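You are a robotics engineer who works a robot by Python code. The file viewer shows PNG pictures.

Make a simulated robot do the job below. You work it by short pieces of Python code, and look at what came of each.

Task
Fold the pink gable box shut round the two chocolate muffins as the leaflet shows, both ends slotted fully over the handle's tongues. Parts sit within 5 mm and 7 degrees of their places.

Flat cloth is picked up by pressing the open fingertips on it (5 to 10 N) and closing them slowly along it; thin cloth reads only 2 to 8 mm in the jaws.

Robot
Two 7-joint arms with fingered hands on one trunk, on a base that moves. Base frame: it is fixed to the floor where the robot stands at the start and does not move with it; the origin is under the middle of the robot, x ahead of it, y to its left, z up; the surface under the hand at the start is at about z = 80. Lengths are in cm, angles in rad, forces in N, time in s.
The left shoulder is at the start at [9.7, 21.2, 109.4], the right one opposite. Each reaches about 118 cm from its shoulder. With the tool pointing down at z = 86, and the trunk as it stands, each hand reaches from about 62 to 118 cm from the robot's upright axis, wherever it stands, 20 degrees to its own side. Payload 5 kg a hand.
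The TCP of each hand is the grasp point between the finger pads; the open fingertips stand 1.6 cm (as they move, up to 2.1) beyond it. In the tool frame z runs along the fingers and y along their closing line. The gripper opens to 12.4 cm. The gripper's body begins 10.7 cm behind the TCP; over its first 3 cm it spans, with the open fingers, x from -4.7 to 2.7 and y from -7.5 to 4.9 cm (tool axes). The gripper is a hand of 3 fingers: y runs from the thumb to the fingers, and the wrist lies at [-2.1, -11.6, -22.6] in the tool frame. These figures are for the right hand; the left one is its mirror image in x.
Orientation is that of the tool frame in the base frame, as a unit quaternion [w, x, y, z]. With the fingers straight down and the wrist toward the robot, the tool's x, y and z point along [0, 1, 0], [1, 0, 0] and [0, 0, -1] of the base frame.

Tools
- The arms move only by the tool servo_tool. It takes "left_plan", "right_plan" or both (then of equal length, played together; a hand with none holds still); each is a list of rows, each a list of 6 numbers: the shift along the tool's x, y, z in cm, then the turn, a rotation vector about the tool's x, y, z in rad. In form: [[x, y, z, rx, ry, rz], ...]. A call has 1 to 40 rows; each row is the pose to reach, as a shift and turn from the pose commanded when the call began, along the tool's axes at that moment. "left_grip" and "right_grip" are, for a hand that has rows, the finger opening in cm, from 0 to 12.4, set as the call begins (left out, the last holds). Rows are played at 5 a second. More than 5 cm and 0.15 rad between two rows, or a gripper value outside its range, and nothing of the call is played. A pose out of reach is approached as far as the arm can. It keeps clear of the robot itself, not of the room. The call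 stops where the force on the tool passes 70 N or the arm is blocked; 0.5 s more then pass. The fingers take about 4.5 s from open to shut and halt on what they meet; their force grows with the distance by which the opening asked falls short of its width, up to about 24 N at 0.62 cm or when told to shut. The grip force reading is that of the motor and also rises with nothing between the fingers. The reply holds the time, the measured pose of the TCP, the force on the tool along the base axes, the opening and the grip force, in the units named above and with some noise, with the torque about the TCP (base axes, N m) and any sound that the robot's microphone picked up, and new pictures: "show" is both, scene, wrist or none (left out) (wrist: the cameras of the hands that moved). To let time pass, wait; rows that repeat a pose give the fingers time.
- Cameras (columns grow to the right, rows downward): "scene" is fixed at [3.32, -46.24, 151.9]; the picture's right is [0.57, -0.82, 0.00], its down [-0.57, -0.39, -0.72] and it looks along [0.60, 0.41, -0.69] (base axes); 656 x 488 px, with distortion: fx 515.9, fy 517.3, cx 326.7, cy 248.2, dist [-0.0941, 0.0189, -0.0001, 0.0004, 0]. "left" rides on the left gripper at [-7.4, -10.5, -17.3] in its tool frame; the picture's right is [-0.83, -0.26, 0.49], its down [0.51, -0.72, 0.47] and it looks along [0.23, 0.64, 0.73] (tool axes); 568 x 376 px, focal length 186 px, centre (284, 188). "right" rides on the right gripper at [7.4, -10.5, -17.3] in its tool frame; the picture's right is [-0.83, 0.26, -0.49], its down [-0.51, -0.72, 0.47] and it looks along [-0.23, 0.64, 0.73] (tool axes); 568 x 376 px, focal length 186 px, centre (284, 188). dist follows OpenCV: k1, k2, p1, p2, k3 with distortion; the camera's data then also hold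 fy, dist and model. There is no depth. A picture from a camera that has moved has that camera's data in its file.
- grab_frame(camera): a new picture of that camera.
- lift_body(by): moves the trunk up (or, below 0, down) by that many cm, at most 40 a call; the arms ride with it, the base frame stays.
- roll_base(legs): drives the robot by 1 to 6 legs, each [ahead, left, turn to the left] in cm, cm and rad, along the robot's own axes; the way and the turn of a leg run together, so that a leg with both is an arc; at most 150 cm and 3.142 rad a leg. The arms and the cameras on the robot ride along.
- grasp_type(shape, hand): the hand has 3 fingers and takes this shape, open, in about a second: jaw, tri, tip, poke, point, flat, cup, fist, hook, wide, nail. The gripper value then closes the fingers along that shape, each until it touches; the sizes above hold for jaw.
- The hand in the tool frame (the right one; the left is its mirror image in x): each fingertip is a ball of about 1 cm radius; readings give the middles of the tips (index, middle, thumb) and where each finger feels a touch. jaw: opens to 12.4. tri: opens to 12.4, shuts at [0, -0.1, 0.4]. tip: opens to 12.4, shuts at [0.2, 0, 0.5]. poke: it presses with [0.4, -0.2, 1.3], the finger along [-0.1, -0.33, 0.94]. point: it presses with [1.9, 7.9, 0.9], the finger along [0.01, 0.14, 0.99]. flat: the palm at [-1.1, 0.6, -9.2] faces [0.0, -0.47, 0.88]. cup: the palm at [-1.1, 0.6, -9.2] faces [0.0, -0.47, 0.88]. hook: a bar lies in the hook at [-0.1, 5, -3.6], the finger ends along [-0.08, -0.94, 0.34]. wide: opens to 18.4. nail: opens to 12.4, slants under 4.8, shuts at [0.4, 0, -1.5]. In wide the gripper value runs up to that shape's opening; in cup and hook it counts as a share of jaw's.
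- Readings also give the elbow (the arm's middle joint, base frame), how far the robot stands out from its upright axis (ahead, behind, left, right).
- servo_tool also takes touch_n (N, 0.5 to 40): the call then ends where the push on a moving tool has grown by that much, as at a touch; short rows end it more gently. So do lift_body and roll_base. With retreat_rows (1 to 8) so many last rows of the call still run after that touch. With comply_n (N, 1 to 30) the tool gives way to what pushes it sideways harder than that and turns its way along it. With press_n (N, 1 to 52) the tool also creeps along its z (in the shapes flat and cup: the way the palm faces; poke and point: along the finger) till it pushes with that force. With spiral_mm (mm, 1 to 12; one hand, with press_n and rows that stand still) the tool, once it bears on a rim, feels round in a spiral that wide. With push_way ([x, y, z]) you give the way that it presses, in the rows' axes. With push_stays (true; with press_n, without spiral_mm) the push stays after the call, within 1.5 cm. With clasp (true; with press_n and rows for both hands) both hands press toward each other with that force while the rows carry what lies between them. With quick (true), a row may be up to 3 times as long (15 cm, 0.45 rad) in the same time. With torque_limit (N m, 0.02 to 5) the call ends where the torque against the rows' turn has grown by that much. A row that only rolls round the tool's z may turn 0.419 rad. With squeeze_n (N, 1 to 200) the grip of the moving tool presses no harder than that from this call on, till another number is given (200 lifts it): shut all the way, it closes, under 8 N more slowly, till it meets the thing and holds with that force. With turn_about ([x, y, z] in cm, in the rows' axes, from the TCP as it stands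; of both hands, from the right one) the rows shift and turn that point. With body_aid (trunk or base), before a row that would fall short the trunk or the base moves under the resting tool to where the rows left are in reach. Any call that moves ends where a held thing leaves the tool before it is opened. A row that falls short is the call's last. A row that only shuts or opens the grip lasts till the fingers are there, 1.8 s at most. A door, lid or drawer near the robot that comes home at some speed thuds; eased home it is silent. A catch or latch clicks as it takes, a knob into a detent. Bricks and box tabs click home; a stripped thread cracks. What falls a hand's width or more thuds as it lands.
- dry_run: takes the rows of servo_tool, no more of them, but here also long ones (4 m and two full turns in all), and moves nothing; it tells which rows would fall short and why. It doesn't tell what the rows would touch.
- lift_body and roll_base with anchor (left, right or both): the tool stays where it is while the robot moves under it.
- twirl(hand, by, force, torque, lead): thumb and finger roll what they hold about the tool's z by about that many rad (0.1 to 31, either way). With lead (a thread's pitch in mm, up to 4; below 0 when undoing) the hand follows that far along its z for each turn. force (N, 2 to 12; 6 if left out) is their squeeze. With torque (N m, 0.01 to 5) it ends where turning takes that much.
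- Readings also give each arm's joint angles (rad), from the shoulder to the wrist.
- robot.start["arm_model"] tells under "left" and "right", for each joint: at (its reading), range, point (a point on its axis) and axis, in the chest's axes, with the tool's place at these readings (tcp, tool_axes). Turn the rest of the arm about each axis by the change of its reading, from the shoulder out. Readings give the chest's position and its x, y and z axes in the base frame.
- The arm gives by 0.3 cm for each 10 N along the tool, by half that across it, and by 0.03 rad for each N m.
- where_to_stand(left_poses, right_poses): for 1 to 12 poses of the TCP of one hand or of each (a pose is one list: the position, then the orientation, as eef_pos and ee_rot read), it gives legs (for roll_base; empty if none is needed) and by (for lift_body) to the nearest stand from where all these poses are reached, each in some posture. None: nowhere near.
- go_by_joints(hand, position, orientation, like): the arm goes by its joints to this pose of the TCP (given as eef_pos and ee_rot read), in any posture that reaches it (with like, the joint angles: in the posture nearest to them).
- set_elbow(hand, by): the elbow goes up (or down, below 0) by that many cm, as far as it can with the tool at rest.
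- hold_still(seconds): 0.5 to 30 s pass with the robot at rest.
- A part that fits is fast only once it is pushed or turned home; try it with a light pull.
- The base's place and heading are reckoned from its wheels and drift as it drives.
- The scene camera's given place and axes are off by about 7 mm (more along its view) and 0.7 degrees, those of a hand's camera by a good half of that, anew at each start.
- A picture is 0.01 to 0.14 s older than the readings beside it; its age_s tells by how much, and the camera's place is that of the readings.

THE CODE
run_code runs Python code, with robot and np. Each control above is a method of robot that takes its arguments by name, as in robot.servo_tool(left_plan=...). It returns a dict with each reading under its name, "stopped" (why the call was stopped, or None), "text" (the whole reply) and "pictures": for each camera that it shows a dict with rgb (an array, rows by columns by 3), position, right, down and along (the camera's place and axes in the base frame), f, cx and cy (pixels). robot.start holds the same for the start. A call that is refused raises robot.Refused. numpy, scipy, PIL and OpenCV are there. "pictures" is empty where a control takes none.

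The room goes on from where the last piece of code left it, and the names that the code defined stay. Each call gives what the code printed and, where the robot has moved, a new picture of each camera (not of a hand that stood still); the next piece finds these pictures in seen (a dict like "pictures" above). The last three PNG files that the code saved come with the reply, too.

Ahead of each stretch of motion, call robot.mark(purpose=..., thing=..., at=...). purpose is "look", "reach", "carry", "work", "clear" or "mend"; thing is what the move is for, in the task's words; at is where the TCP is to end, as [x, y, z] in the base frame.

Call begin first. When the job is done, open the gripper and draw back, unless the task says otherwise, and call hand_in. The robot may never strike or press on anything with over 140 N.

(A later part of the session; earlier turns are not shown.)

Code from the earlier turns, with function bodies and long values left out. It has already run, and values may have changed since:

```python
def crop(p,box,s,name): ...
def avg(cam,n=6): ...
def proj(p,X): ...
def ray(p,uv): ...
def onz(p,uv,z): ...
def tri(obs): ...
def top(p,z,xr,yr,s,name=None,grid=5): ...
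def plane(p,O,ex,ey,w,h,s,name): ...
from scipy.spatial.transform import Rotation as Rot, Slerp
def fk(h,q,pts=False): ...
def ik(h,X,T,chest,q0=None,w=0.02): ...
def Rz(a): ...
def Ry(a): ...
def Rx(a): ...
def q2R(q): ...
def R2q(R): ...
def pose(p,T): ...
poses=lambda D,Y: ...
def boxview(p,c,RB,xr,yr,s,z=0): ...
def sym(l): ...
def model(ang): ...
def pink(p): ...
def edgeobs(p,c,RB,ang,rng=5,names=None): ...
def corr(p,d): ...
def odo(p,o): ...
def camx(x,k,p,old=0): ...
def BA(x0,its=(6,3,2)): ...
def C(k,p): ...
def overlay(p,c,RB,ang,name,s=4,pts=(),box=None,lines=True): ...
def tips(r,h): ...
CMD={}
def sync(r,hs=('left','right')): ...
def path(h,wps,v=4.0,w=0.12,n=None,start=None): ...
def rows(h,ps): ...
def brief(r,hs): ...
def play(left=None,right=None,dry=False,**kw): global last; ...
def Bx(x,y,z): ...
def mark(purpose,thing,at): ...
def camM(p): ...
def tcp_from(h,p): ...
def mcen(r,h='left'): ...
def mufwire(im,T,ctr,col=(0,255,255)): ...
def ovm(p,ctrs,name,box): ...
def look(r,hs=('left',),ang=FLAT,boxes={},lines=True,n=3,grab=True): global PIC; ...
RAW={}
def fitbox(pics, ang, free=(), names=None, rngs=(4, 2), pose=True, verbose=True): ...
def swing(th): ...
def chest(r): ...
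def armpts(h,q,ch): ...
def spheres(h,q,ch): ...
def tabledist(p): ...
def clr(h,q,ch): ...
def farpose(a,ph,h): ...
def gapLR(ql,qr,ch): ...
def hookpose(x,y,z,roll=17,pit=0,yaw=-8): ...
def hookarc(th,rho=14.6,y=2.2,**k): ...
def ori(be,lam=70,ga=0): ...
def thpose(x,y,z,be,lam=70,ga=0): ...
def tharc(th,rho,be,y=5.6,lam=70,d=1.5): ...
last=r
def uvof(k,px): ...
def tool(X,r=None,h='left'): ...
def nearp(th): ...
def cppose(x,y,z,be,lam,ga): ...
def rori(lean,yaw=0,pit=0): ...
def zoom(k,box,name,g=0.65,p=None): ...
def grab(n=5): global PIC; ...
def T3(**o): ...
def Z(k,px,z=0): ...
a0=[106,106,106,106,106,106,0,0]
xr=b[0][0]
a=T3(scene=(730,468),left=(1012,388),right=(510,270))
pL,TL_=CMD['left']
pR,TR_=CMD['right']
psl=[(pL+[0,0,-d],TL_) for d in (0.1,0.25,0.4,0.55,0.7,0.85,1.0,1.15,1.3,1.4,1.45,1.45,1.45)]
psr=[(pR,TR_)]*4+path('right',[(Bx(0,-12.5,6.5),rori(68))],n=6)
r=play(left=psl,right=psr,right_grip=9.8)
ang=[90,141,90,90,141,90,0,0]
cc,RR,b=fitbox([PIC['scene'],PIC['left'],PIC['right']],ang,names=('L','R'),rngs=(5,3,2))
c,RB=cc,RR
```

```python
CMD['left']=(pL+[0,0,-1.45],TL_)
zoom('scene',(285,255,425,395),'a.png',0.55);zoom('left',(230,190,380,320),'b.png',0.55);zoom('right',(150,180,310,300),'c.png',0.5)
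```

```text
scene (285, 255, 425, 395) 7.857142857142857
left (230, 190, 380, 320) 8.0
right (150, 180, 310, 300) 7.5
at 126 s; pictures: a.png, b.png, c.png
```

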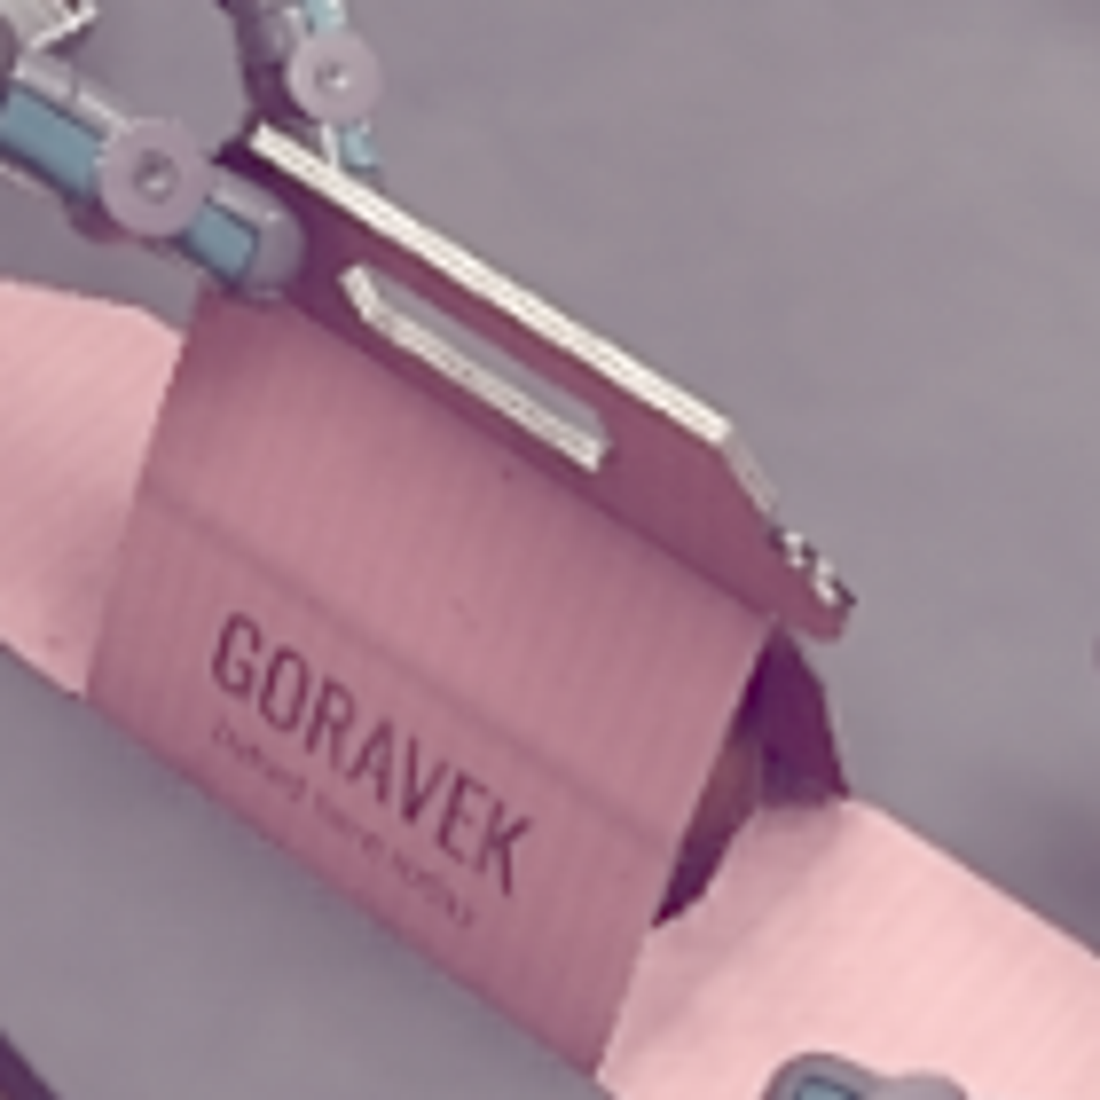

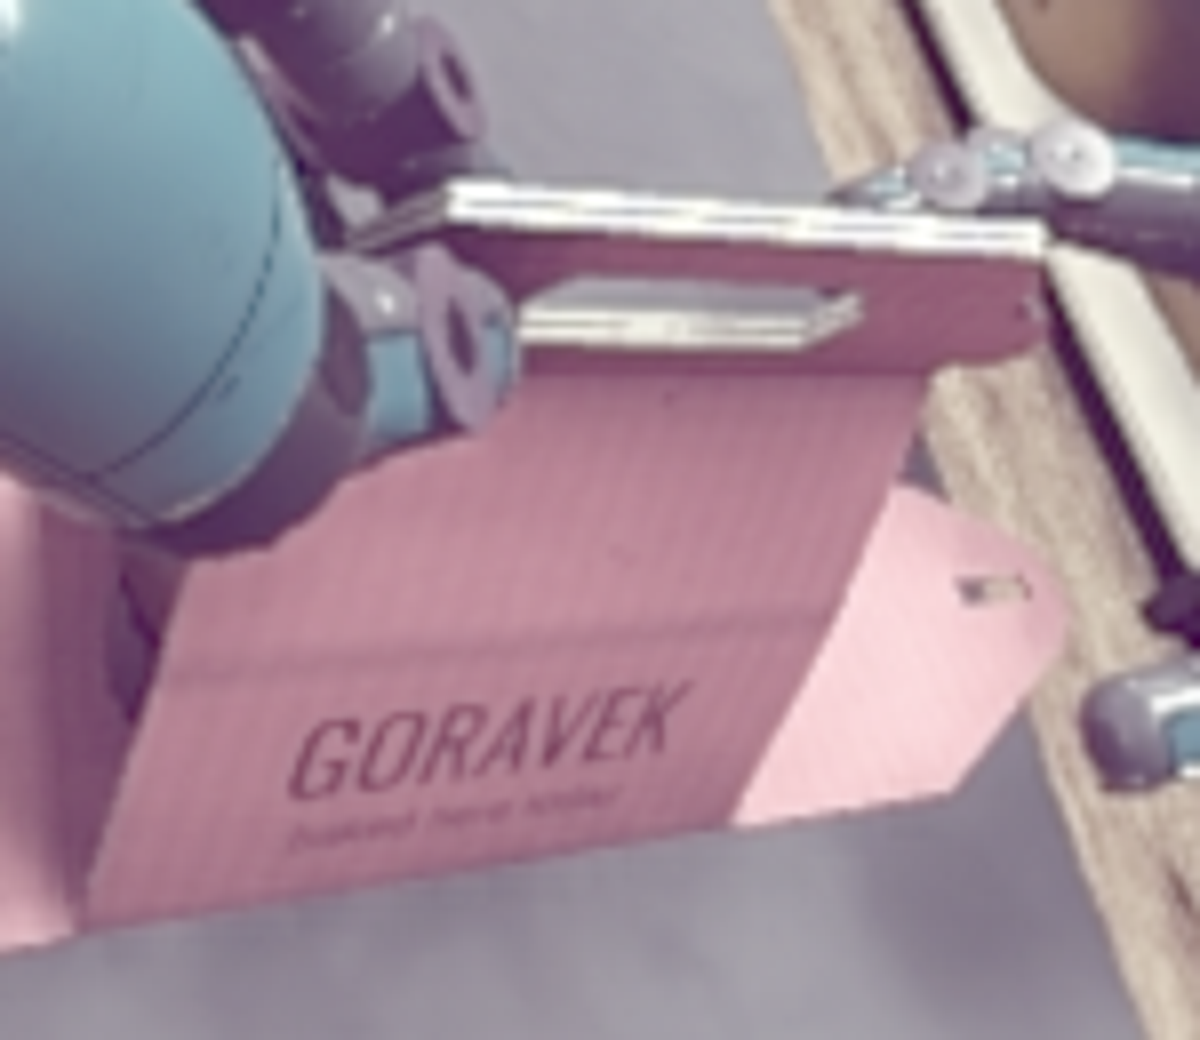

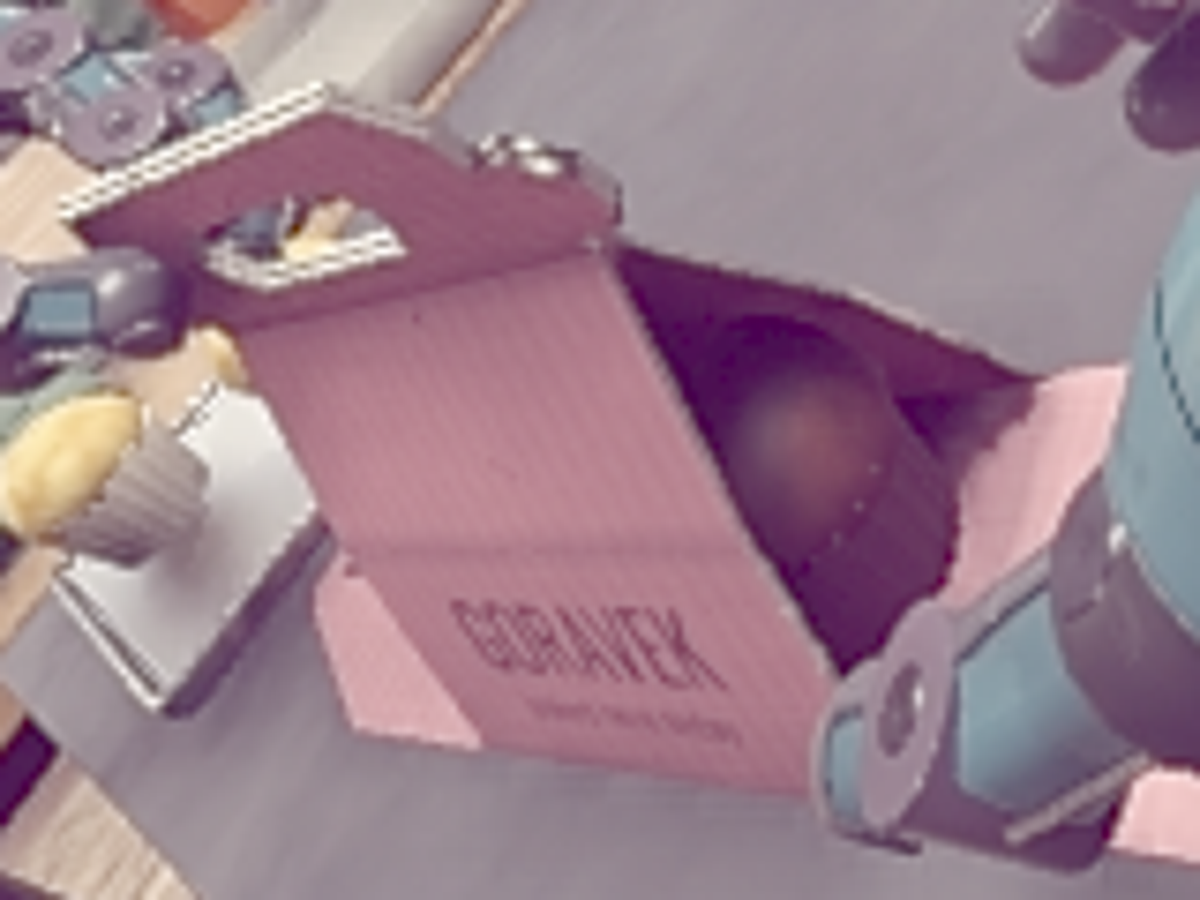

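```python
def Y(k,px,y):
    p=PIC[k];d=RB.T@ray(p,uvof(k,px));o=RB.T@(p['position']-c);return o+d*(y-o[1])/d[1]
print('top R',T3(scene=(725,430),left=(1043,238),right=(328,97)))
print('ridge R',T3(scene=(778,620),left=(928,372),right=(608,252)))
print('near crease',T3(scene=(674,857),left=(830,620),right=(752,545)))
print('far crease',T3(scene=(823,685),right=(845,295)))
print('near base',Y('scene',(595,1075),-7),'far base',T3(scene=(848,795),right=(1033,378)))
mark('mend','roof of the pink gable box',pL+[0,0,-0.5])
TL2=RB@Ry(7)@RB.T@TL_
r=play(left=path('left',[(pL+[0.0,0,-0.5],TL2)],n=4)+[(pL+[0,0,-0.5],TL2)]*3)
print(r.get('left_mean force'))
grab()
zoom('scene',(285,255,425,395),'a.png',0.55);zoom('left',(230,190,380,320),'b.png',0.55);zoom('right',(150,180,310,300),'c.png',0.5)
```

```text
top R (array([-0.08, -5.6 , 15.01]), [array([-0.1,  0.1]), array([-0. ,  0.2]), array([ 0.1, -0.4])])
ridge R (array([ 0.14, -7.  , 10.48]), [array([-0.5, -0.4]), array([0.4, 0.2]), array([ 0.8, -0.3])])
near crease (array([-2.35, -6.92,  5.53]), [array([-0.3, -0.8]), array([ 0.3, -0.1]), array([0.7, 0.8])])
far crease (array([ 2.33, -7.02,  6.05]), [array([-0.,  0.]), array([ 0. , -0.1])])
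near base [-4.37 -7.   -0.03] far base (array([ 3.65, -7.26,  1.05]), [array([ 0.1, -0.1]), array([-0. ,  0.1])])
t 127.2 stopped None ['left_touch: [[-0.63, -0.06, 0.35], [1.73, 0.32, 0.45], [-0.02, -0.29, 0.13]]', "left joints allow a turn about the tool's z of: [3.665, -2.269]"]
  left pos [47.11, -14.99, 93.34] box [ 0.09  5.49 13.23] F [1.1, 0.4, 2.3] M [-0.04, -0.03, 0.05] gap 0.49 gf 21.6 tips [[-0.79, 0.67, 0.41], [1.63, 1.08, 0.41], [0.09, -1.15, 0.19]] q [1.646, 0.874, -0.932, 1.916, 1.29, -0.852, 1.295]
[1.38, -0.02, 2.66]
scene (285, 255, 425, 395) 7.857142857142857
left (230, 190, 380, 320) 8.0
right (150, 180, 310, 300) 7.5
at 127 s; pictures: scene, left, a.png, b.png, c.png
```

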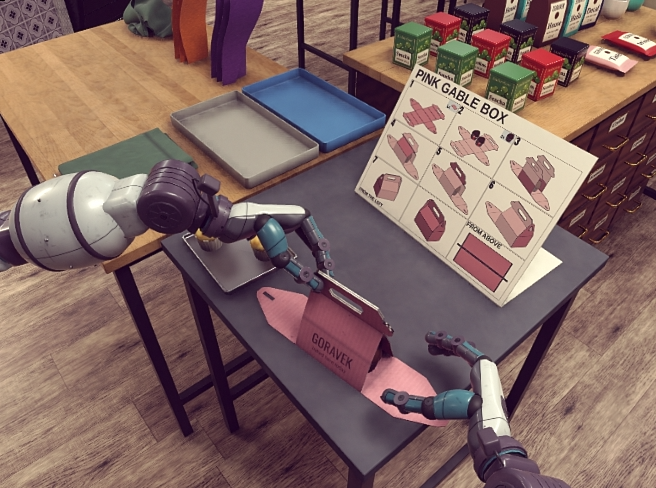

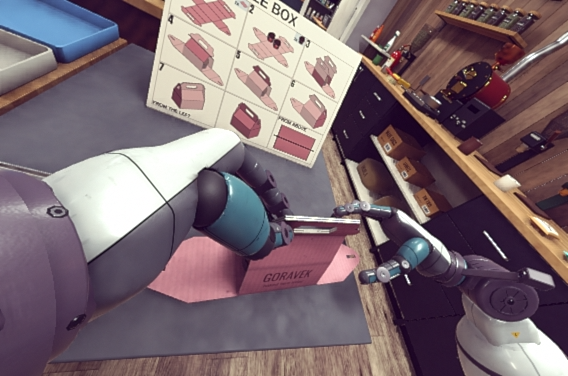

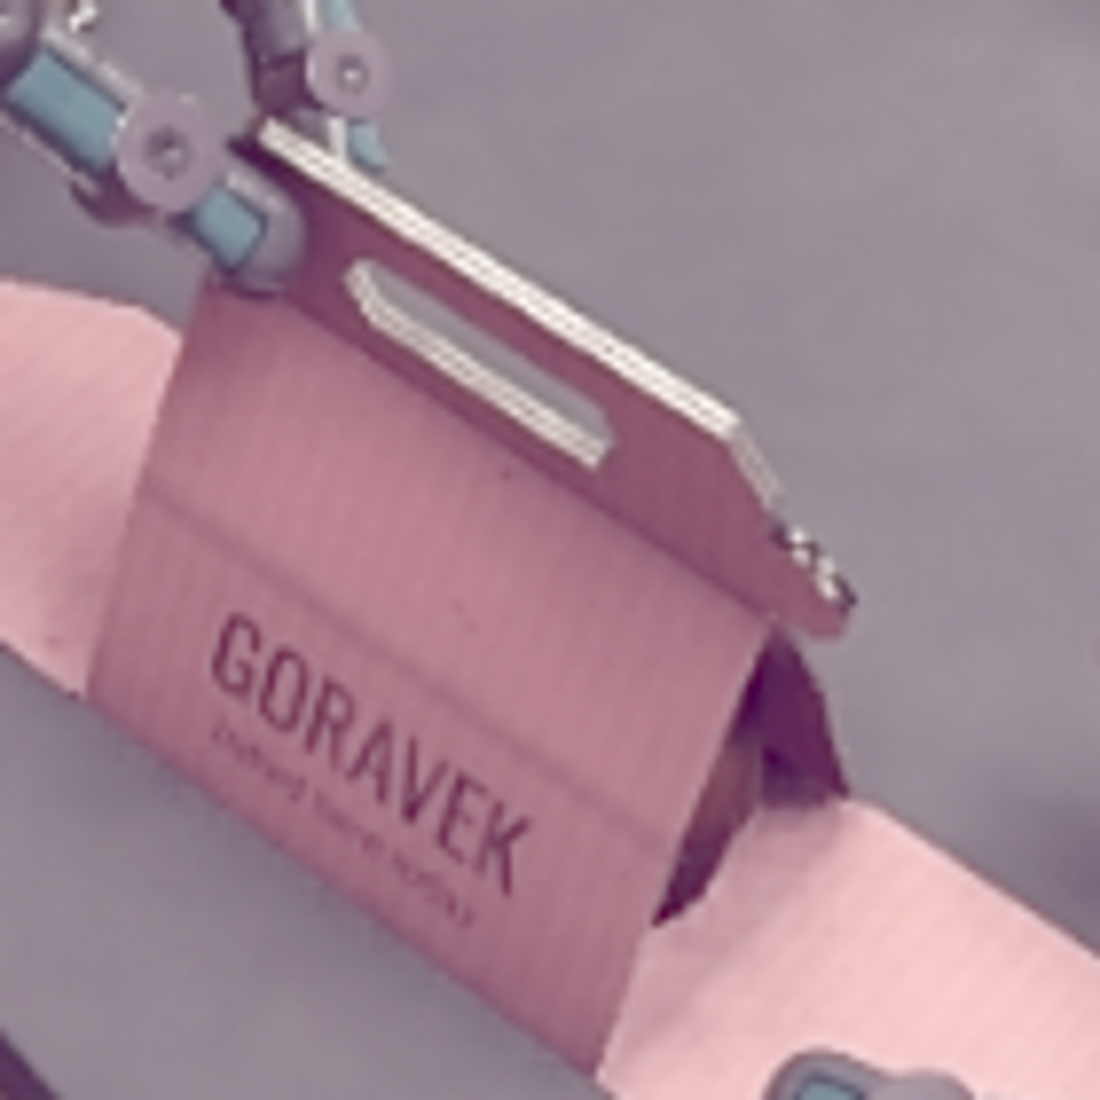

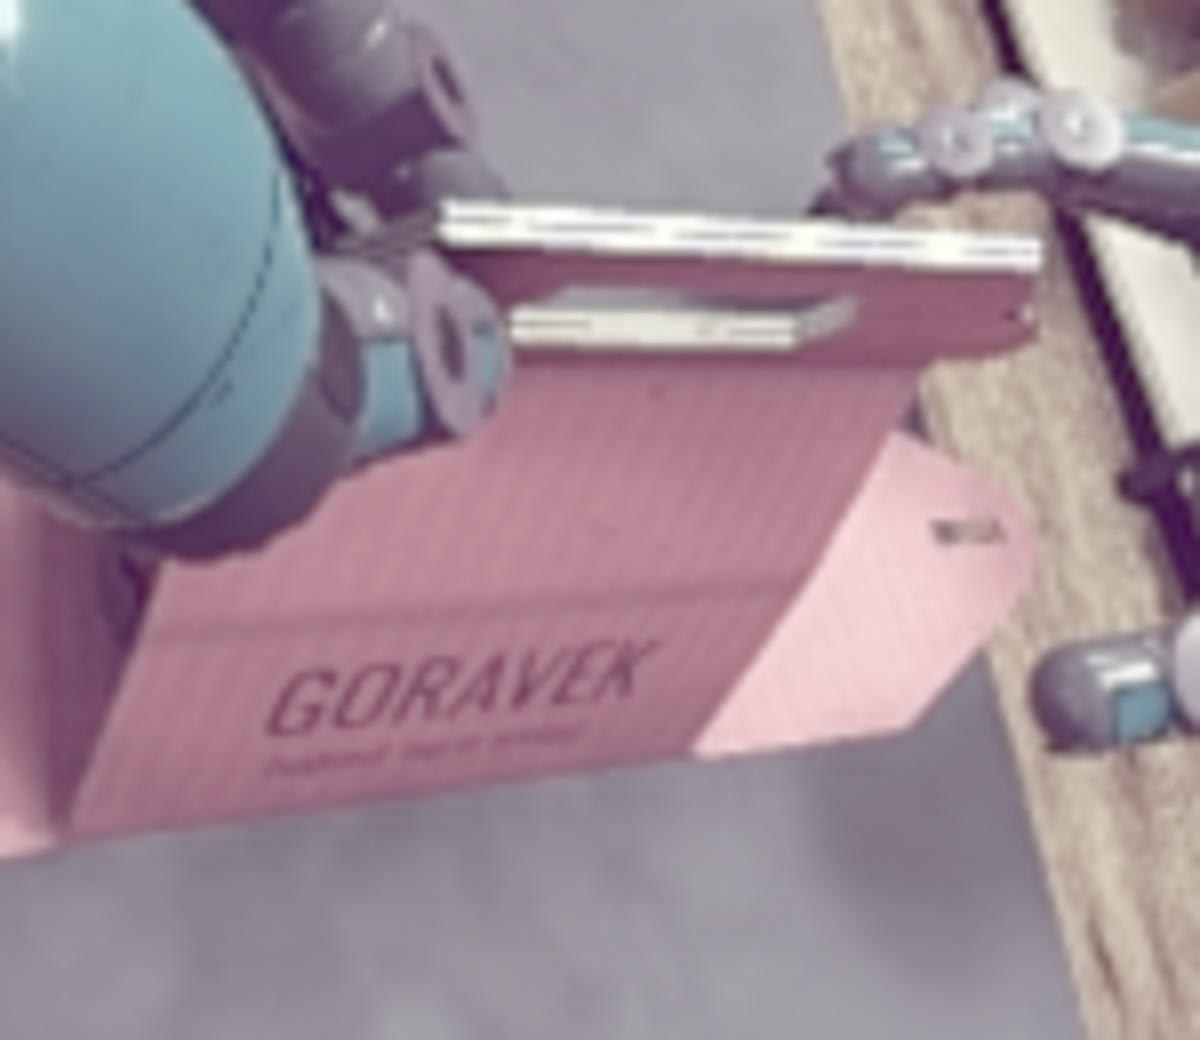

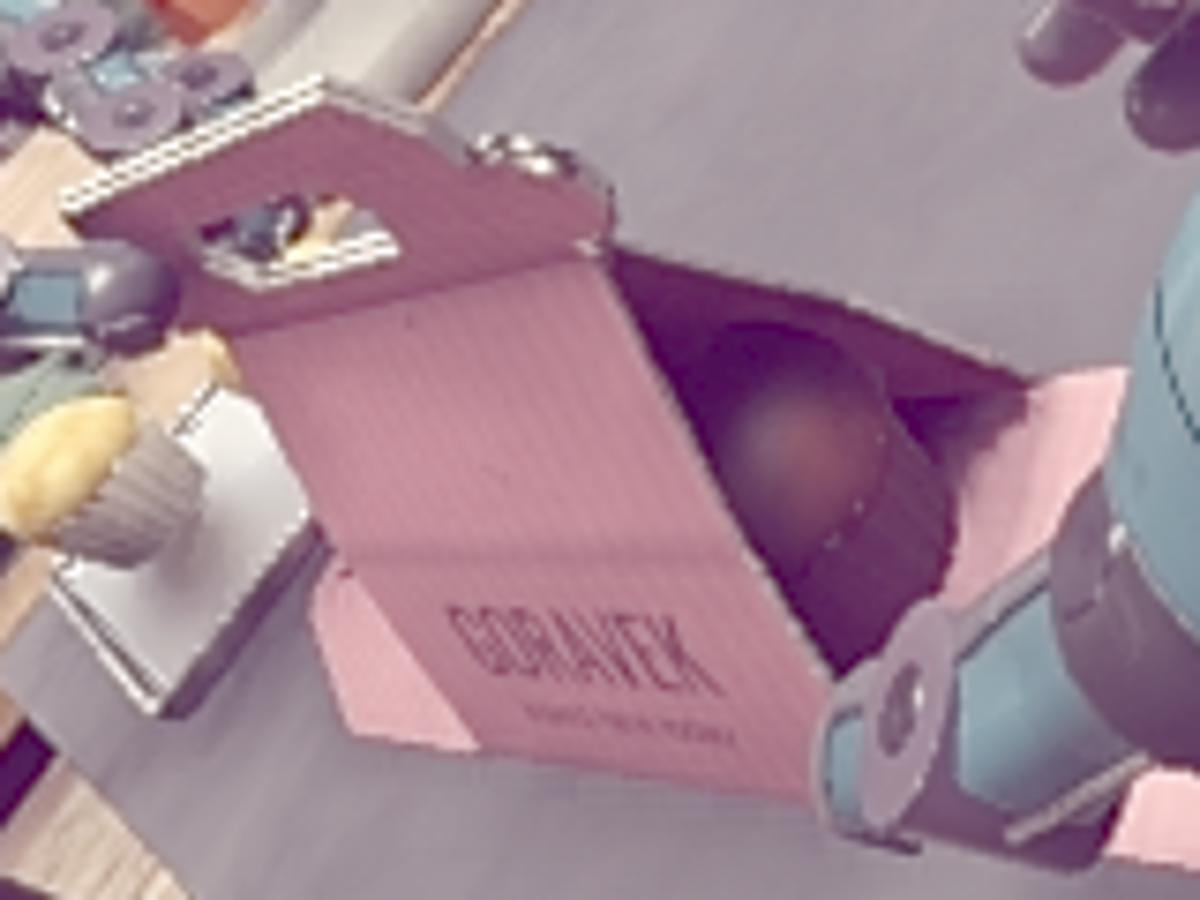

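```python
grab(2)
from PIL import Image
for k in ['scene','left','right']:
    im=RAW[k]['rgb']
    Image.fromarray(np.asarray(im).astype(np.uint8)).resize((im.shape[1]*2,im.shape[0]*2),Image.LANCZOS).save(k+'.png')
```

```text
at 127 s; pictures: scene.png, left.png, right.png
```

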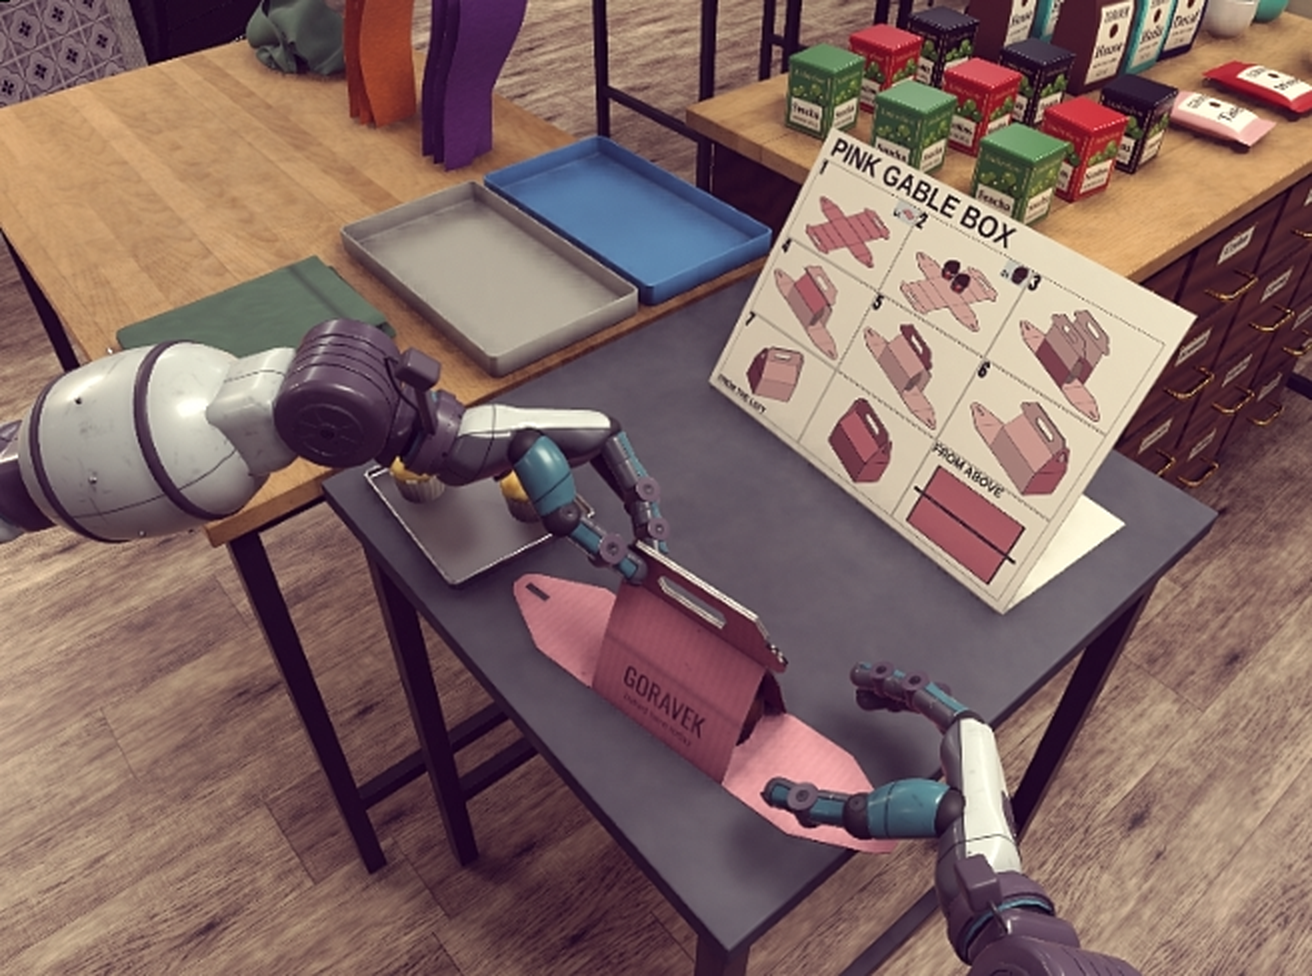

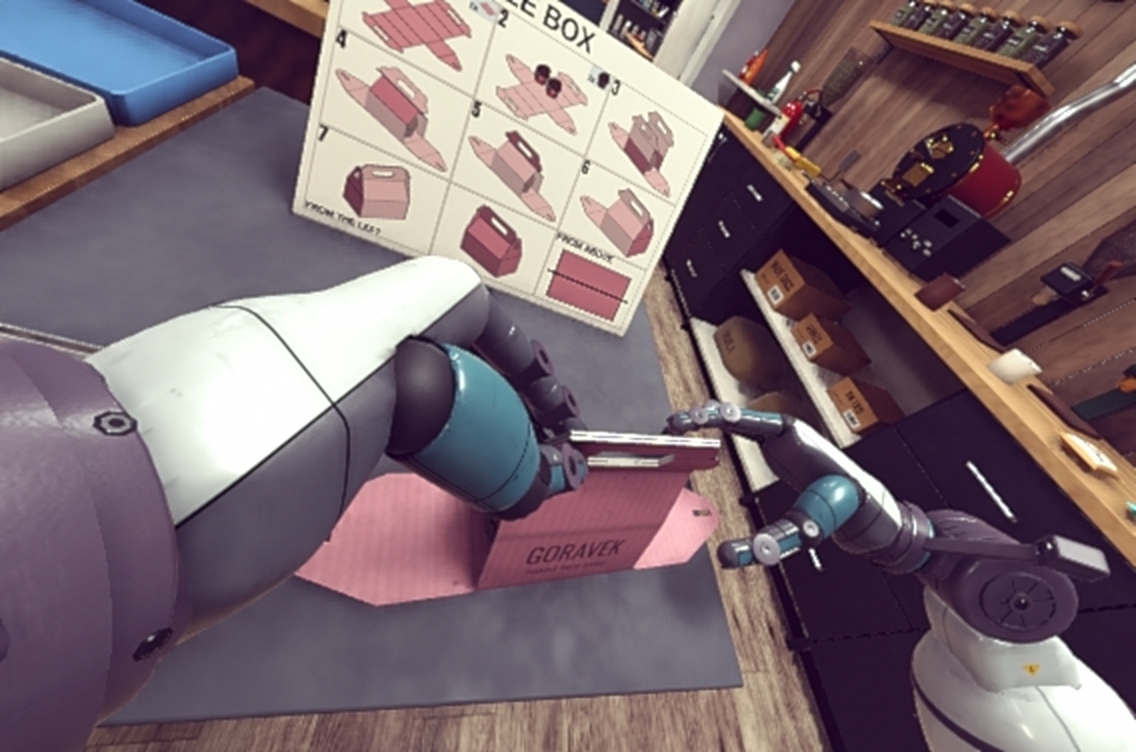

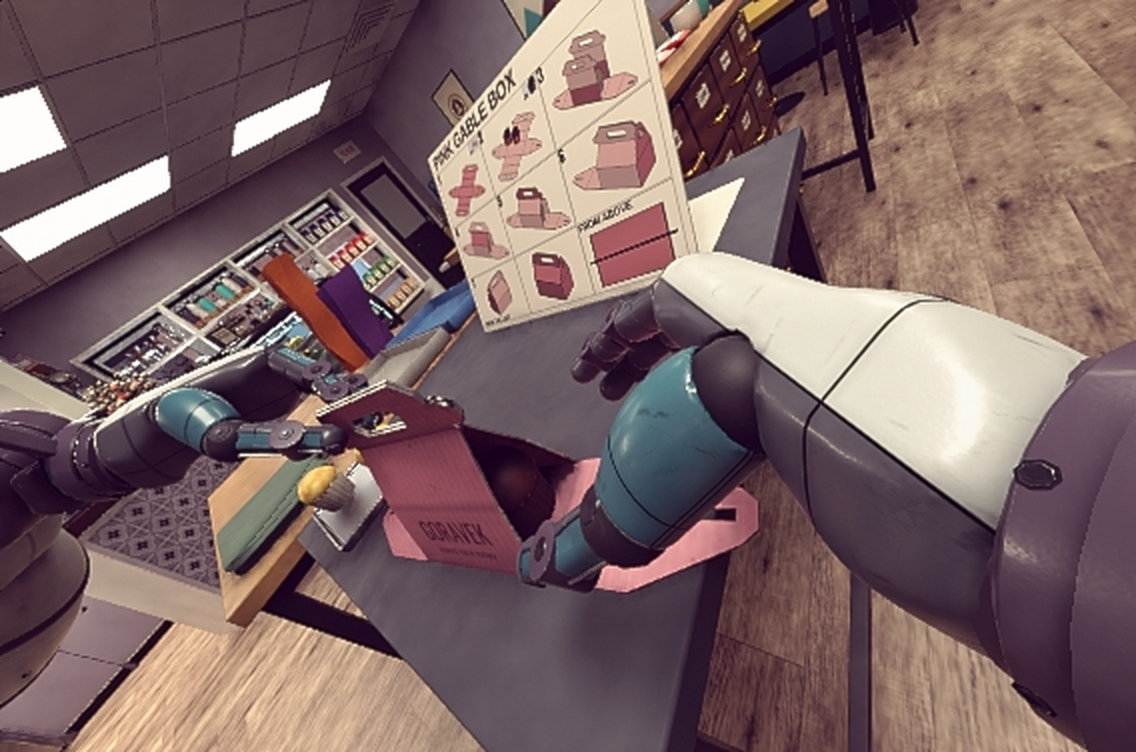

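```python
grab(8)
zoom('scene',(285,255,425,395),'a.png',0.55)
zoom('left',(230,190,380,320),'b.png',0.6)
zoom('right',(150,180,310,300),'c.png',0.5)
print(last['text'])
```

```text
scene (285, 255, 425, 395) 7.857142857142857
left (230, 190, 380, 320) 8.0
right (150, 180, 310, 300) 7.5
time: 127.2
left_eef_pos: [47.11, -14.99, 93.34]
left_ee_rot: [0.272, 0.633, 0.62, -0.375]
left_wrist_force: [1.1, 0.4, 2.3]
left_mean force: [1.38, -0.02, 2.66]
left_moment: [-0.04, -0.03, 0.05]
left_finger_gap: 0.49
left_gripper_force: 21.6
left_shape: wide
left_fingertips: [[-0.79, 0.67, 0.41], [1.63, 1.08, 0.41], [0.09, -1.15, 0.19]]
left_touch: [[-0.63, -0.06, 0.35], [1.73, 0.32, 0.45], [-0.02, -0.29, 0.13]]
left_joint angles: [1.646, 0.874, -0.932, 1.916, 1.29, -0.852, 1.295]
left_elbow: [11.94, 38.64, 94.0]
right_eef_pos: [45.78, -33.07, 86.49]
right_ee_rot: [-0.378, 0.608, 0.564, 0.412]
right_wrist_force: [0.0, -0.3, 0.3]
right_mean force: [0.04, 0.06, -0.01]
right_moment: [-0.01, -0.01, 0.03]
right_finger_gap: 9.86
right_gripper_force: 0.0
right_shape: jaw
right_fingertips: [[0.89, 5.86, 0.47], [-1.49, 5.92, 0.49], [-0.02, -5.98, 0.38]]
right_joint angles: [1.051, 0.628, -0.26, 1.855, -1.78, 0.899, -2.353]
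right_elbow: [-6.54, -64.62, 74.79]
left joints allow a turn about the tool's z of: [3.665, -2.269]
trunk travel left (down, up): [-28.3, 28.1]
robot x, y, heading: [-31.91, -13.86, -0.083]
stands out: [87.8, 29.6, 65.5, 57.8]
chest position: [-23.53, -14.69, 110.39]
chest axes: [[0.8083, -0.068, -0.5849], [0.0838, 0.9965, 0.0], [0.5828, -0.049, 0.8111]]
at 127 s; pictures: a.png, b.png, c.png
```

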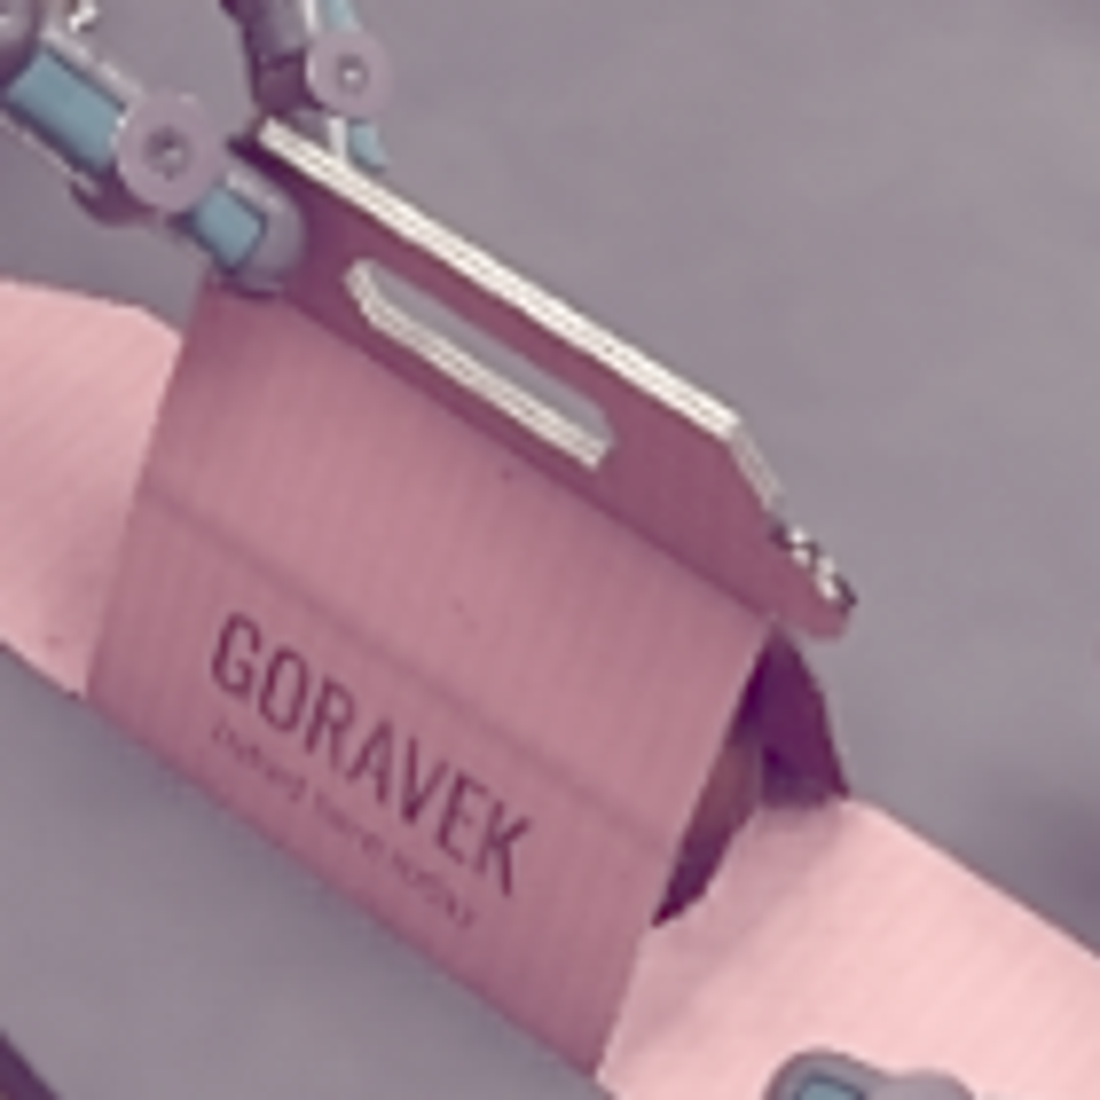

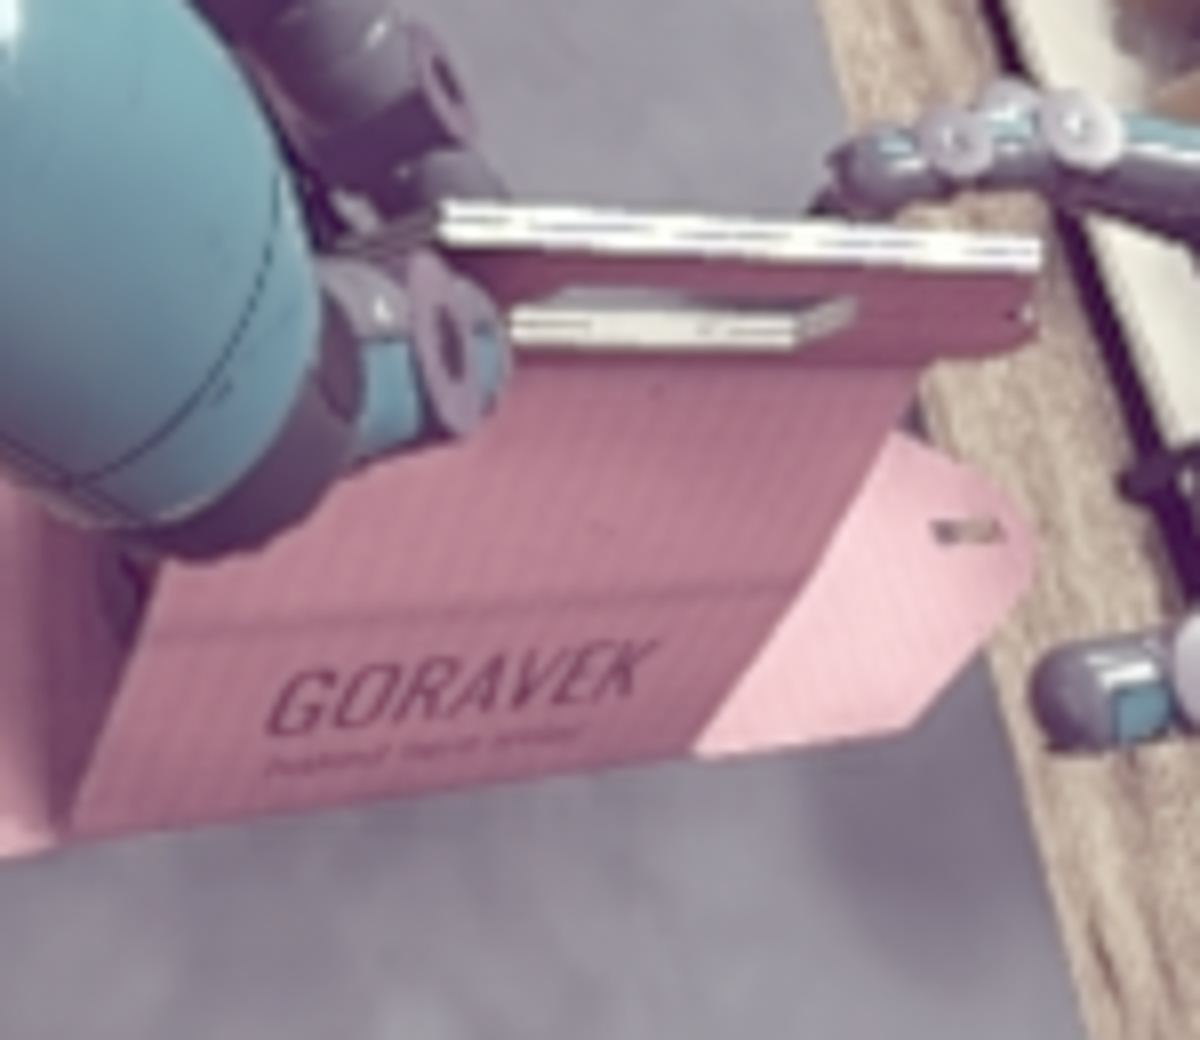

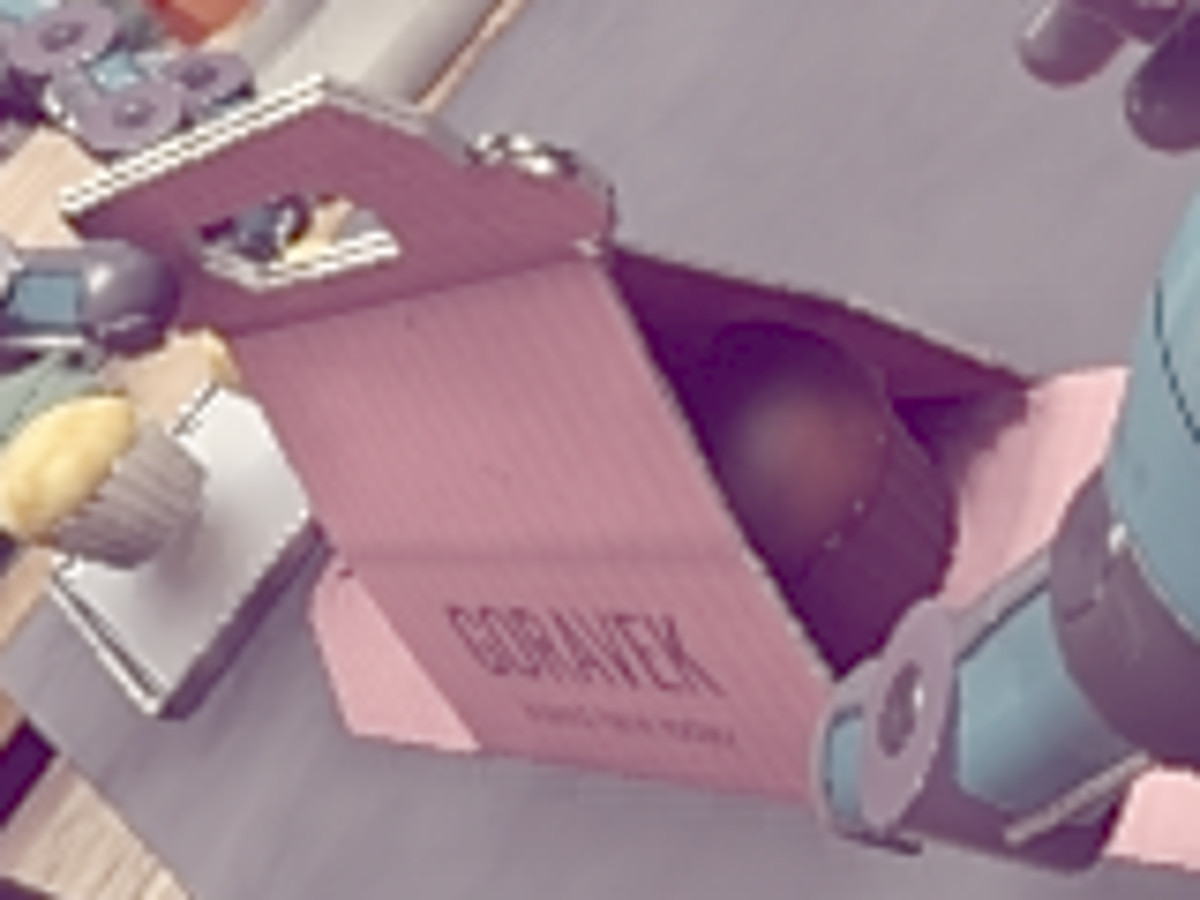

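```python
print(CMD['left'][0],last['left_eef_pos'],np.degrees(Rot.from_matrix(RB.T@CMD['left'][1]@(RB.T@ori(0,55)).T).as_rotvec()),np.degrees(Rot.from_matrix(CMD['left'][1].T@q2R(last['left_ee_rot'])).as_rotvec()))
print(CMD['right'][0],last['right_eef_pos'])
print([RB.T@(t-c) for t in tips(last,'left')])
P0,T0=CMD['left'];piv=Bx(0.14,5.5,10.5)
def hpose(tilt,dz,dx=0):
    Rw=RB@Ry(tilt)@RB.T
    return piv+Rw@(P0-piv)+RB@np.array([dx,0,dz]),Rw@T0
pl=[hpose(t,d) for t,d in [(4,0),(8,-.02),(12,-.05),(15,-.1),(16,-.2),(16,-.32),(16,-.45),(15,-.6)]]
for p,T in pl[::2]:
    q,e,m=ik('left',p,T,chest(last),np.array(last['left_joint angles']));print(RB.T@(p-c),q,e,m,clr('left',q,chest(last)))
play(left=pl,dry=True)
```

```text
[ 47.13 -15.    93.18] [47.11, -14.99, 93.34] [0.09 7.07 1.79] [ 0.09 -0.09  0.23]
[ 45.41 -33.02  86.61] [45.78, -33.07, 86.49]
[array([ 0.83,  4.72, 13.56]), array([ 0.96,  6.12, 11.54]), array([-1.07,  5.35, 13.19])]
[ 0.3   5.48 13.07] [ 1.64  0.85 -0.89  1.89  1.33 -0.93  1.29] 1.1715953098485614e-05 0.6271176078443594 (np.float64(18.1), np.float64(17.8))
[ 0.65  5.48 12.97] [ 1.7   0.83 -0.94  1.82  1.44 -1.02  1.31] 1.2686786748646918e-05 0.6923365341248526 (np.float64(18.3), np.float64(17.2))
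[ 0.83  5.48 12.78] [ 1.73  0.82 -0.96  1.79  1.49 -1.06  1.32] 1.5586134678023104e-05 0.7277635606783392 (np.float64(18.3), np.float64(16.8))
[ 0.83  5.48 12.53] [ 1.73  0.82 -0.96  1.79  1.49 -1.05  1.32] 1.5408223044774015e-05 0.7279281933723583 (np.float64(18.1), np.float64(16.7))
dry 8 every row is in reach
left fingertips at the last pose, as now bent (base frame): [[48.5, -16.0, 92.7], [48.2, -14.5, 90.8], [46.6, -15.2, 92.8]]
at 127 s; pictures: scene
```

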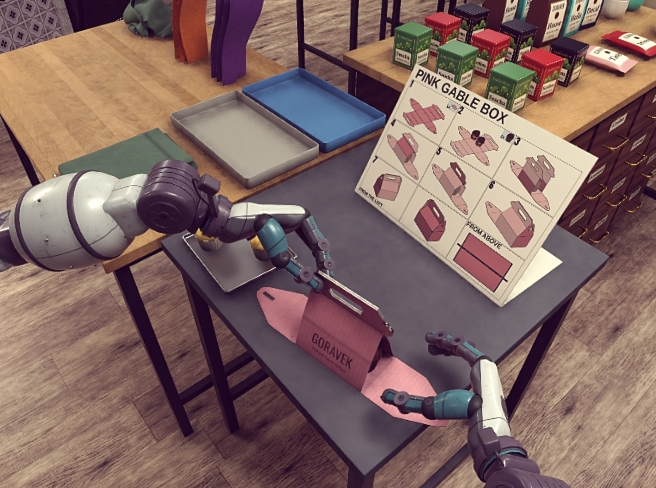

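```python
mark('work','roofs of the pink gable box',pl[-1][0])
r=play(left=pl,touch_n=13)
if not r['stopped']: CMD['left']=pl[-1]
grab(5)
zoom('scene',(285,255,425,395),'a.png',0.55)
zoom('left',(210,170,400,330),'b.png',0.6)
zoom('right',(150,180,310,300),'c.png',0.5)
```

```text
resync left [ 0.09 -0.08  0.68]
t 129.2 stopped None ['left_touch: [[-0.82, -0.08, 0.45], [1.83, 0.32, 0.68], [-0.13, -0.37, 0.18]]', "left joints allow a turn about the tool's z of: [3.491, -2.443]"]
  left pos [47.88, -15.15, 93.18] box [ 0.88  5.42 13.07] F [0.9, -0.3, 11.8] M [-0.06, 0.01, 0.04] gap 0.4 gf 21.7 tips [[-0.85, 0.47, 0.45], [1.47, 1.05, 0.33], [0.01, -1.2, 0.33]] q [1.721, 0.82, -0.956, 1.794, 1.482, -1.038, 1.316]
scene (285, 255, 425, 395) 7.857142857142857
left (210, 170, 400, 330) 6.315789473684211
right (150, 180, 310, 300) 7.5
at 129 s; pictures: scene, left, a.png, b.png, c.png
```

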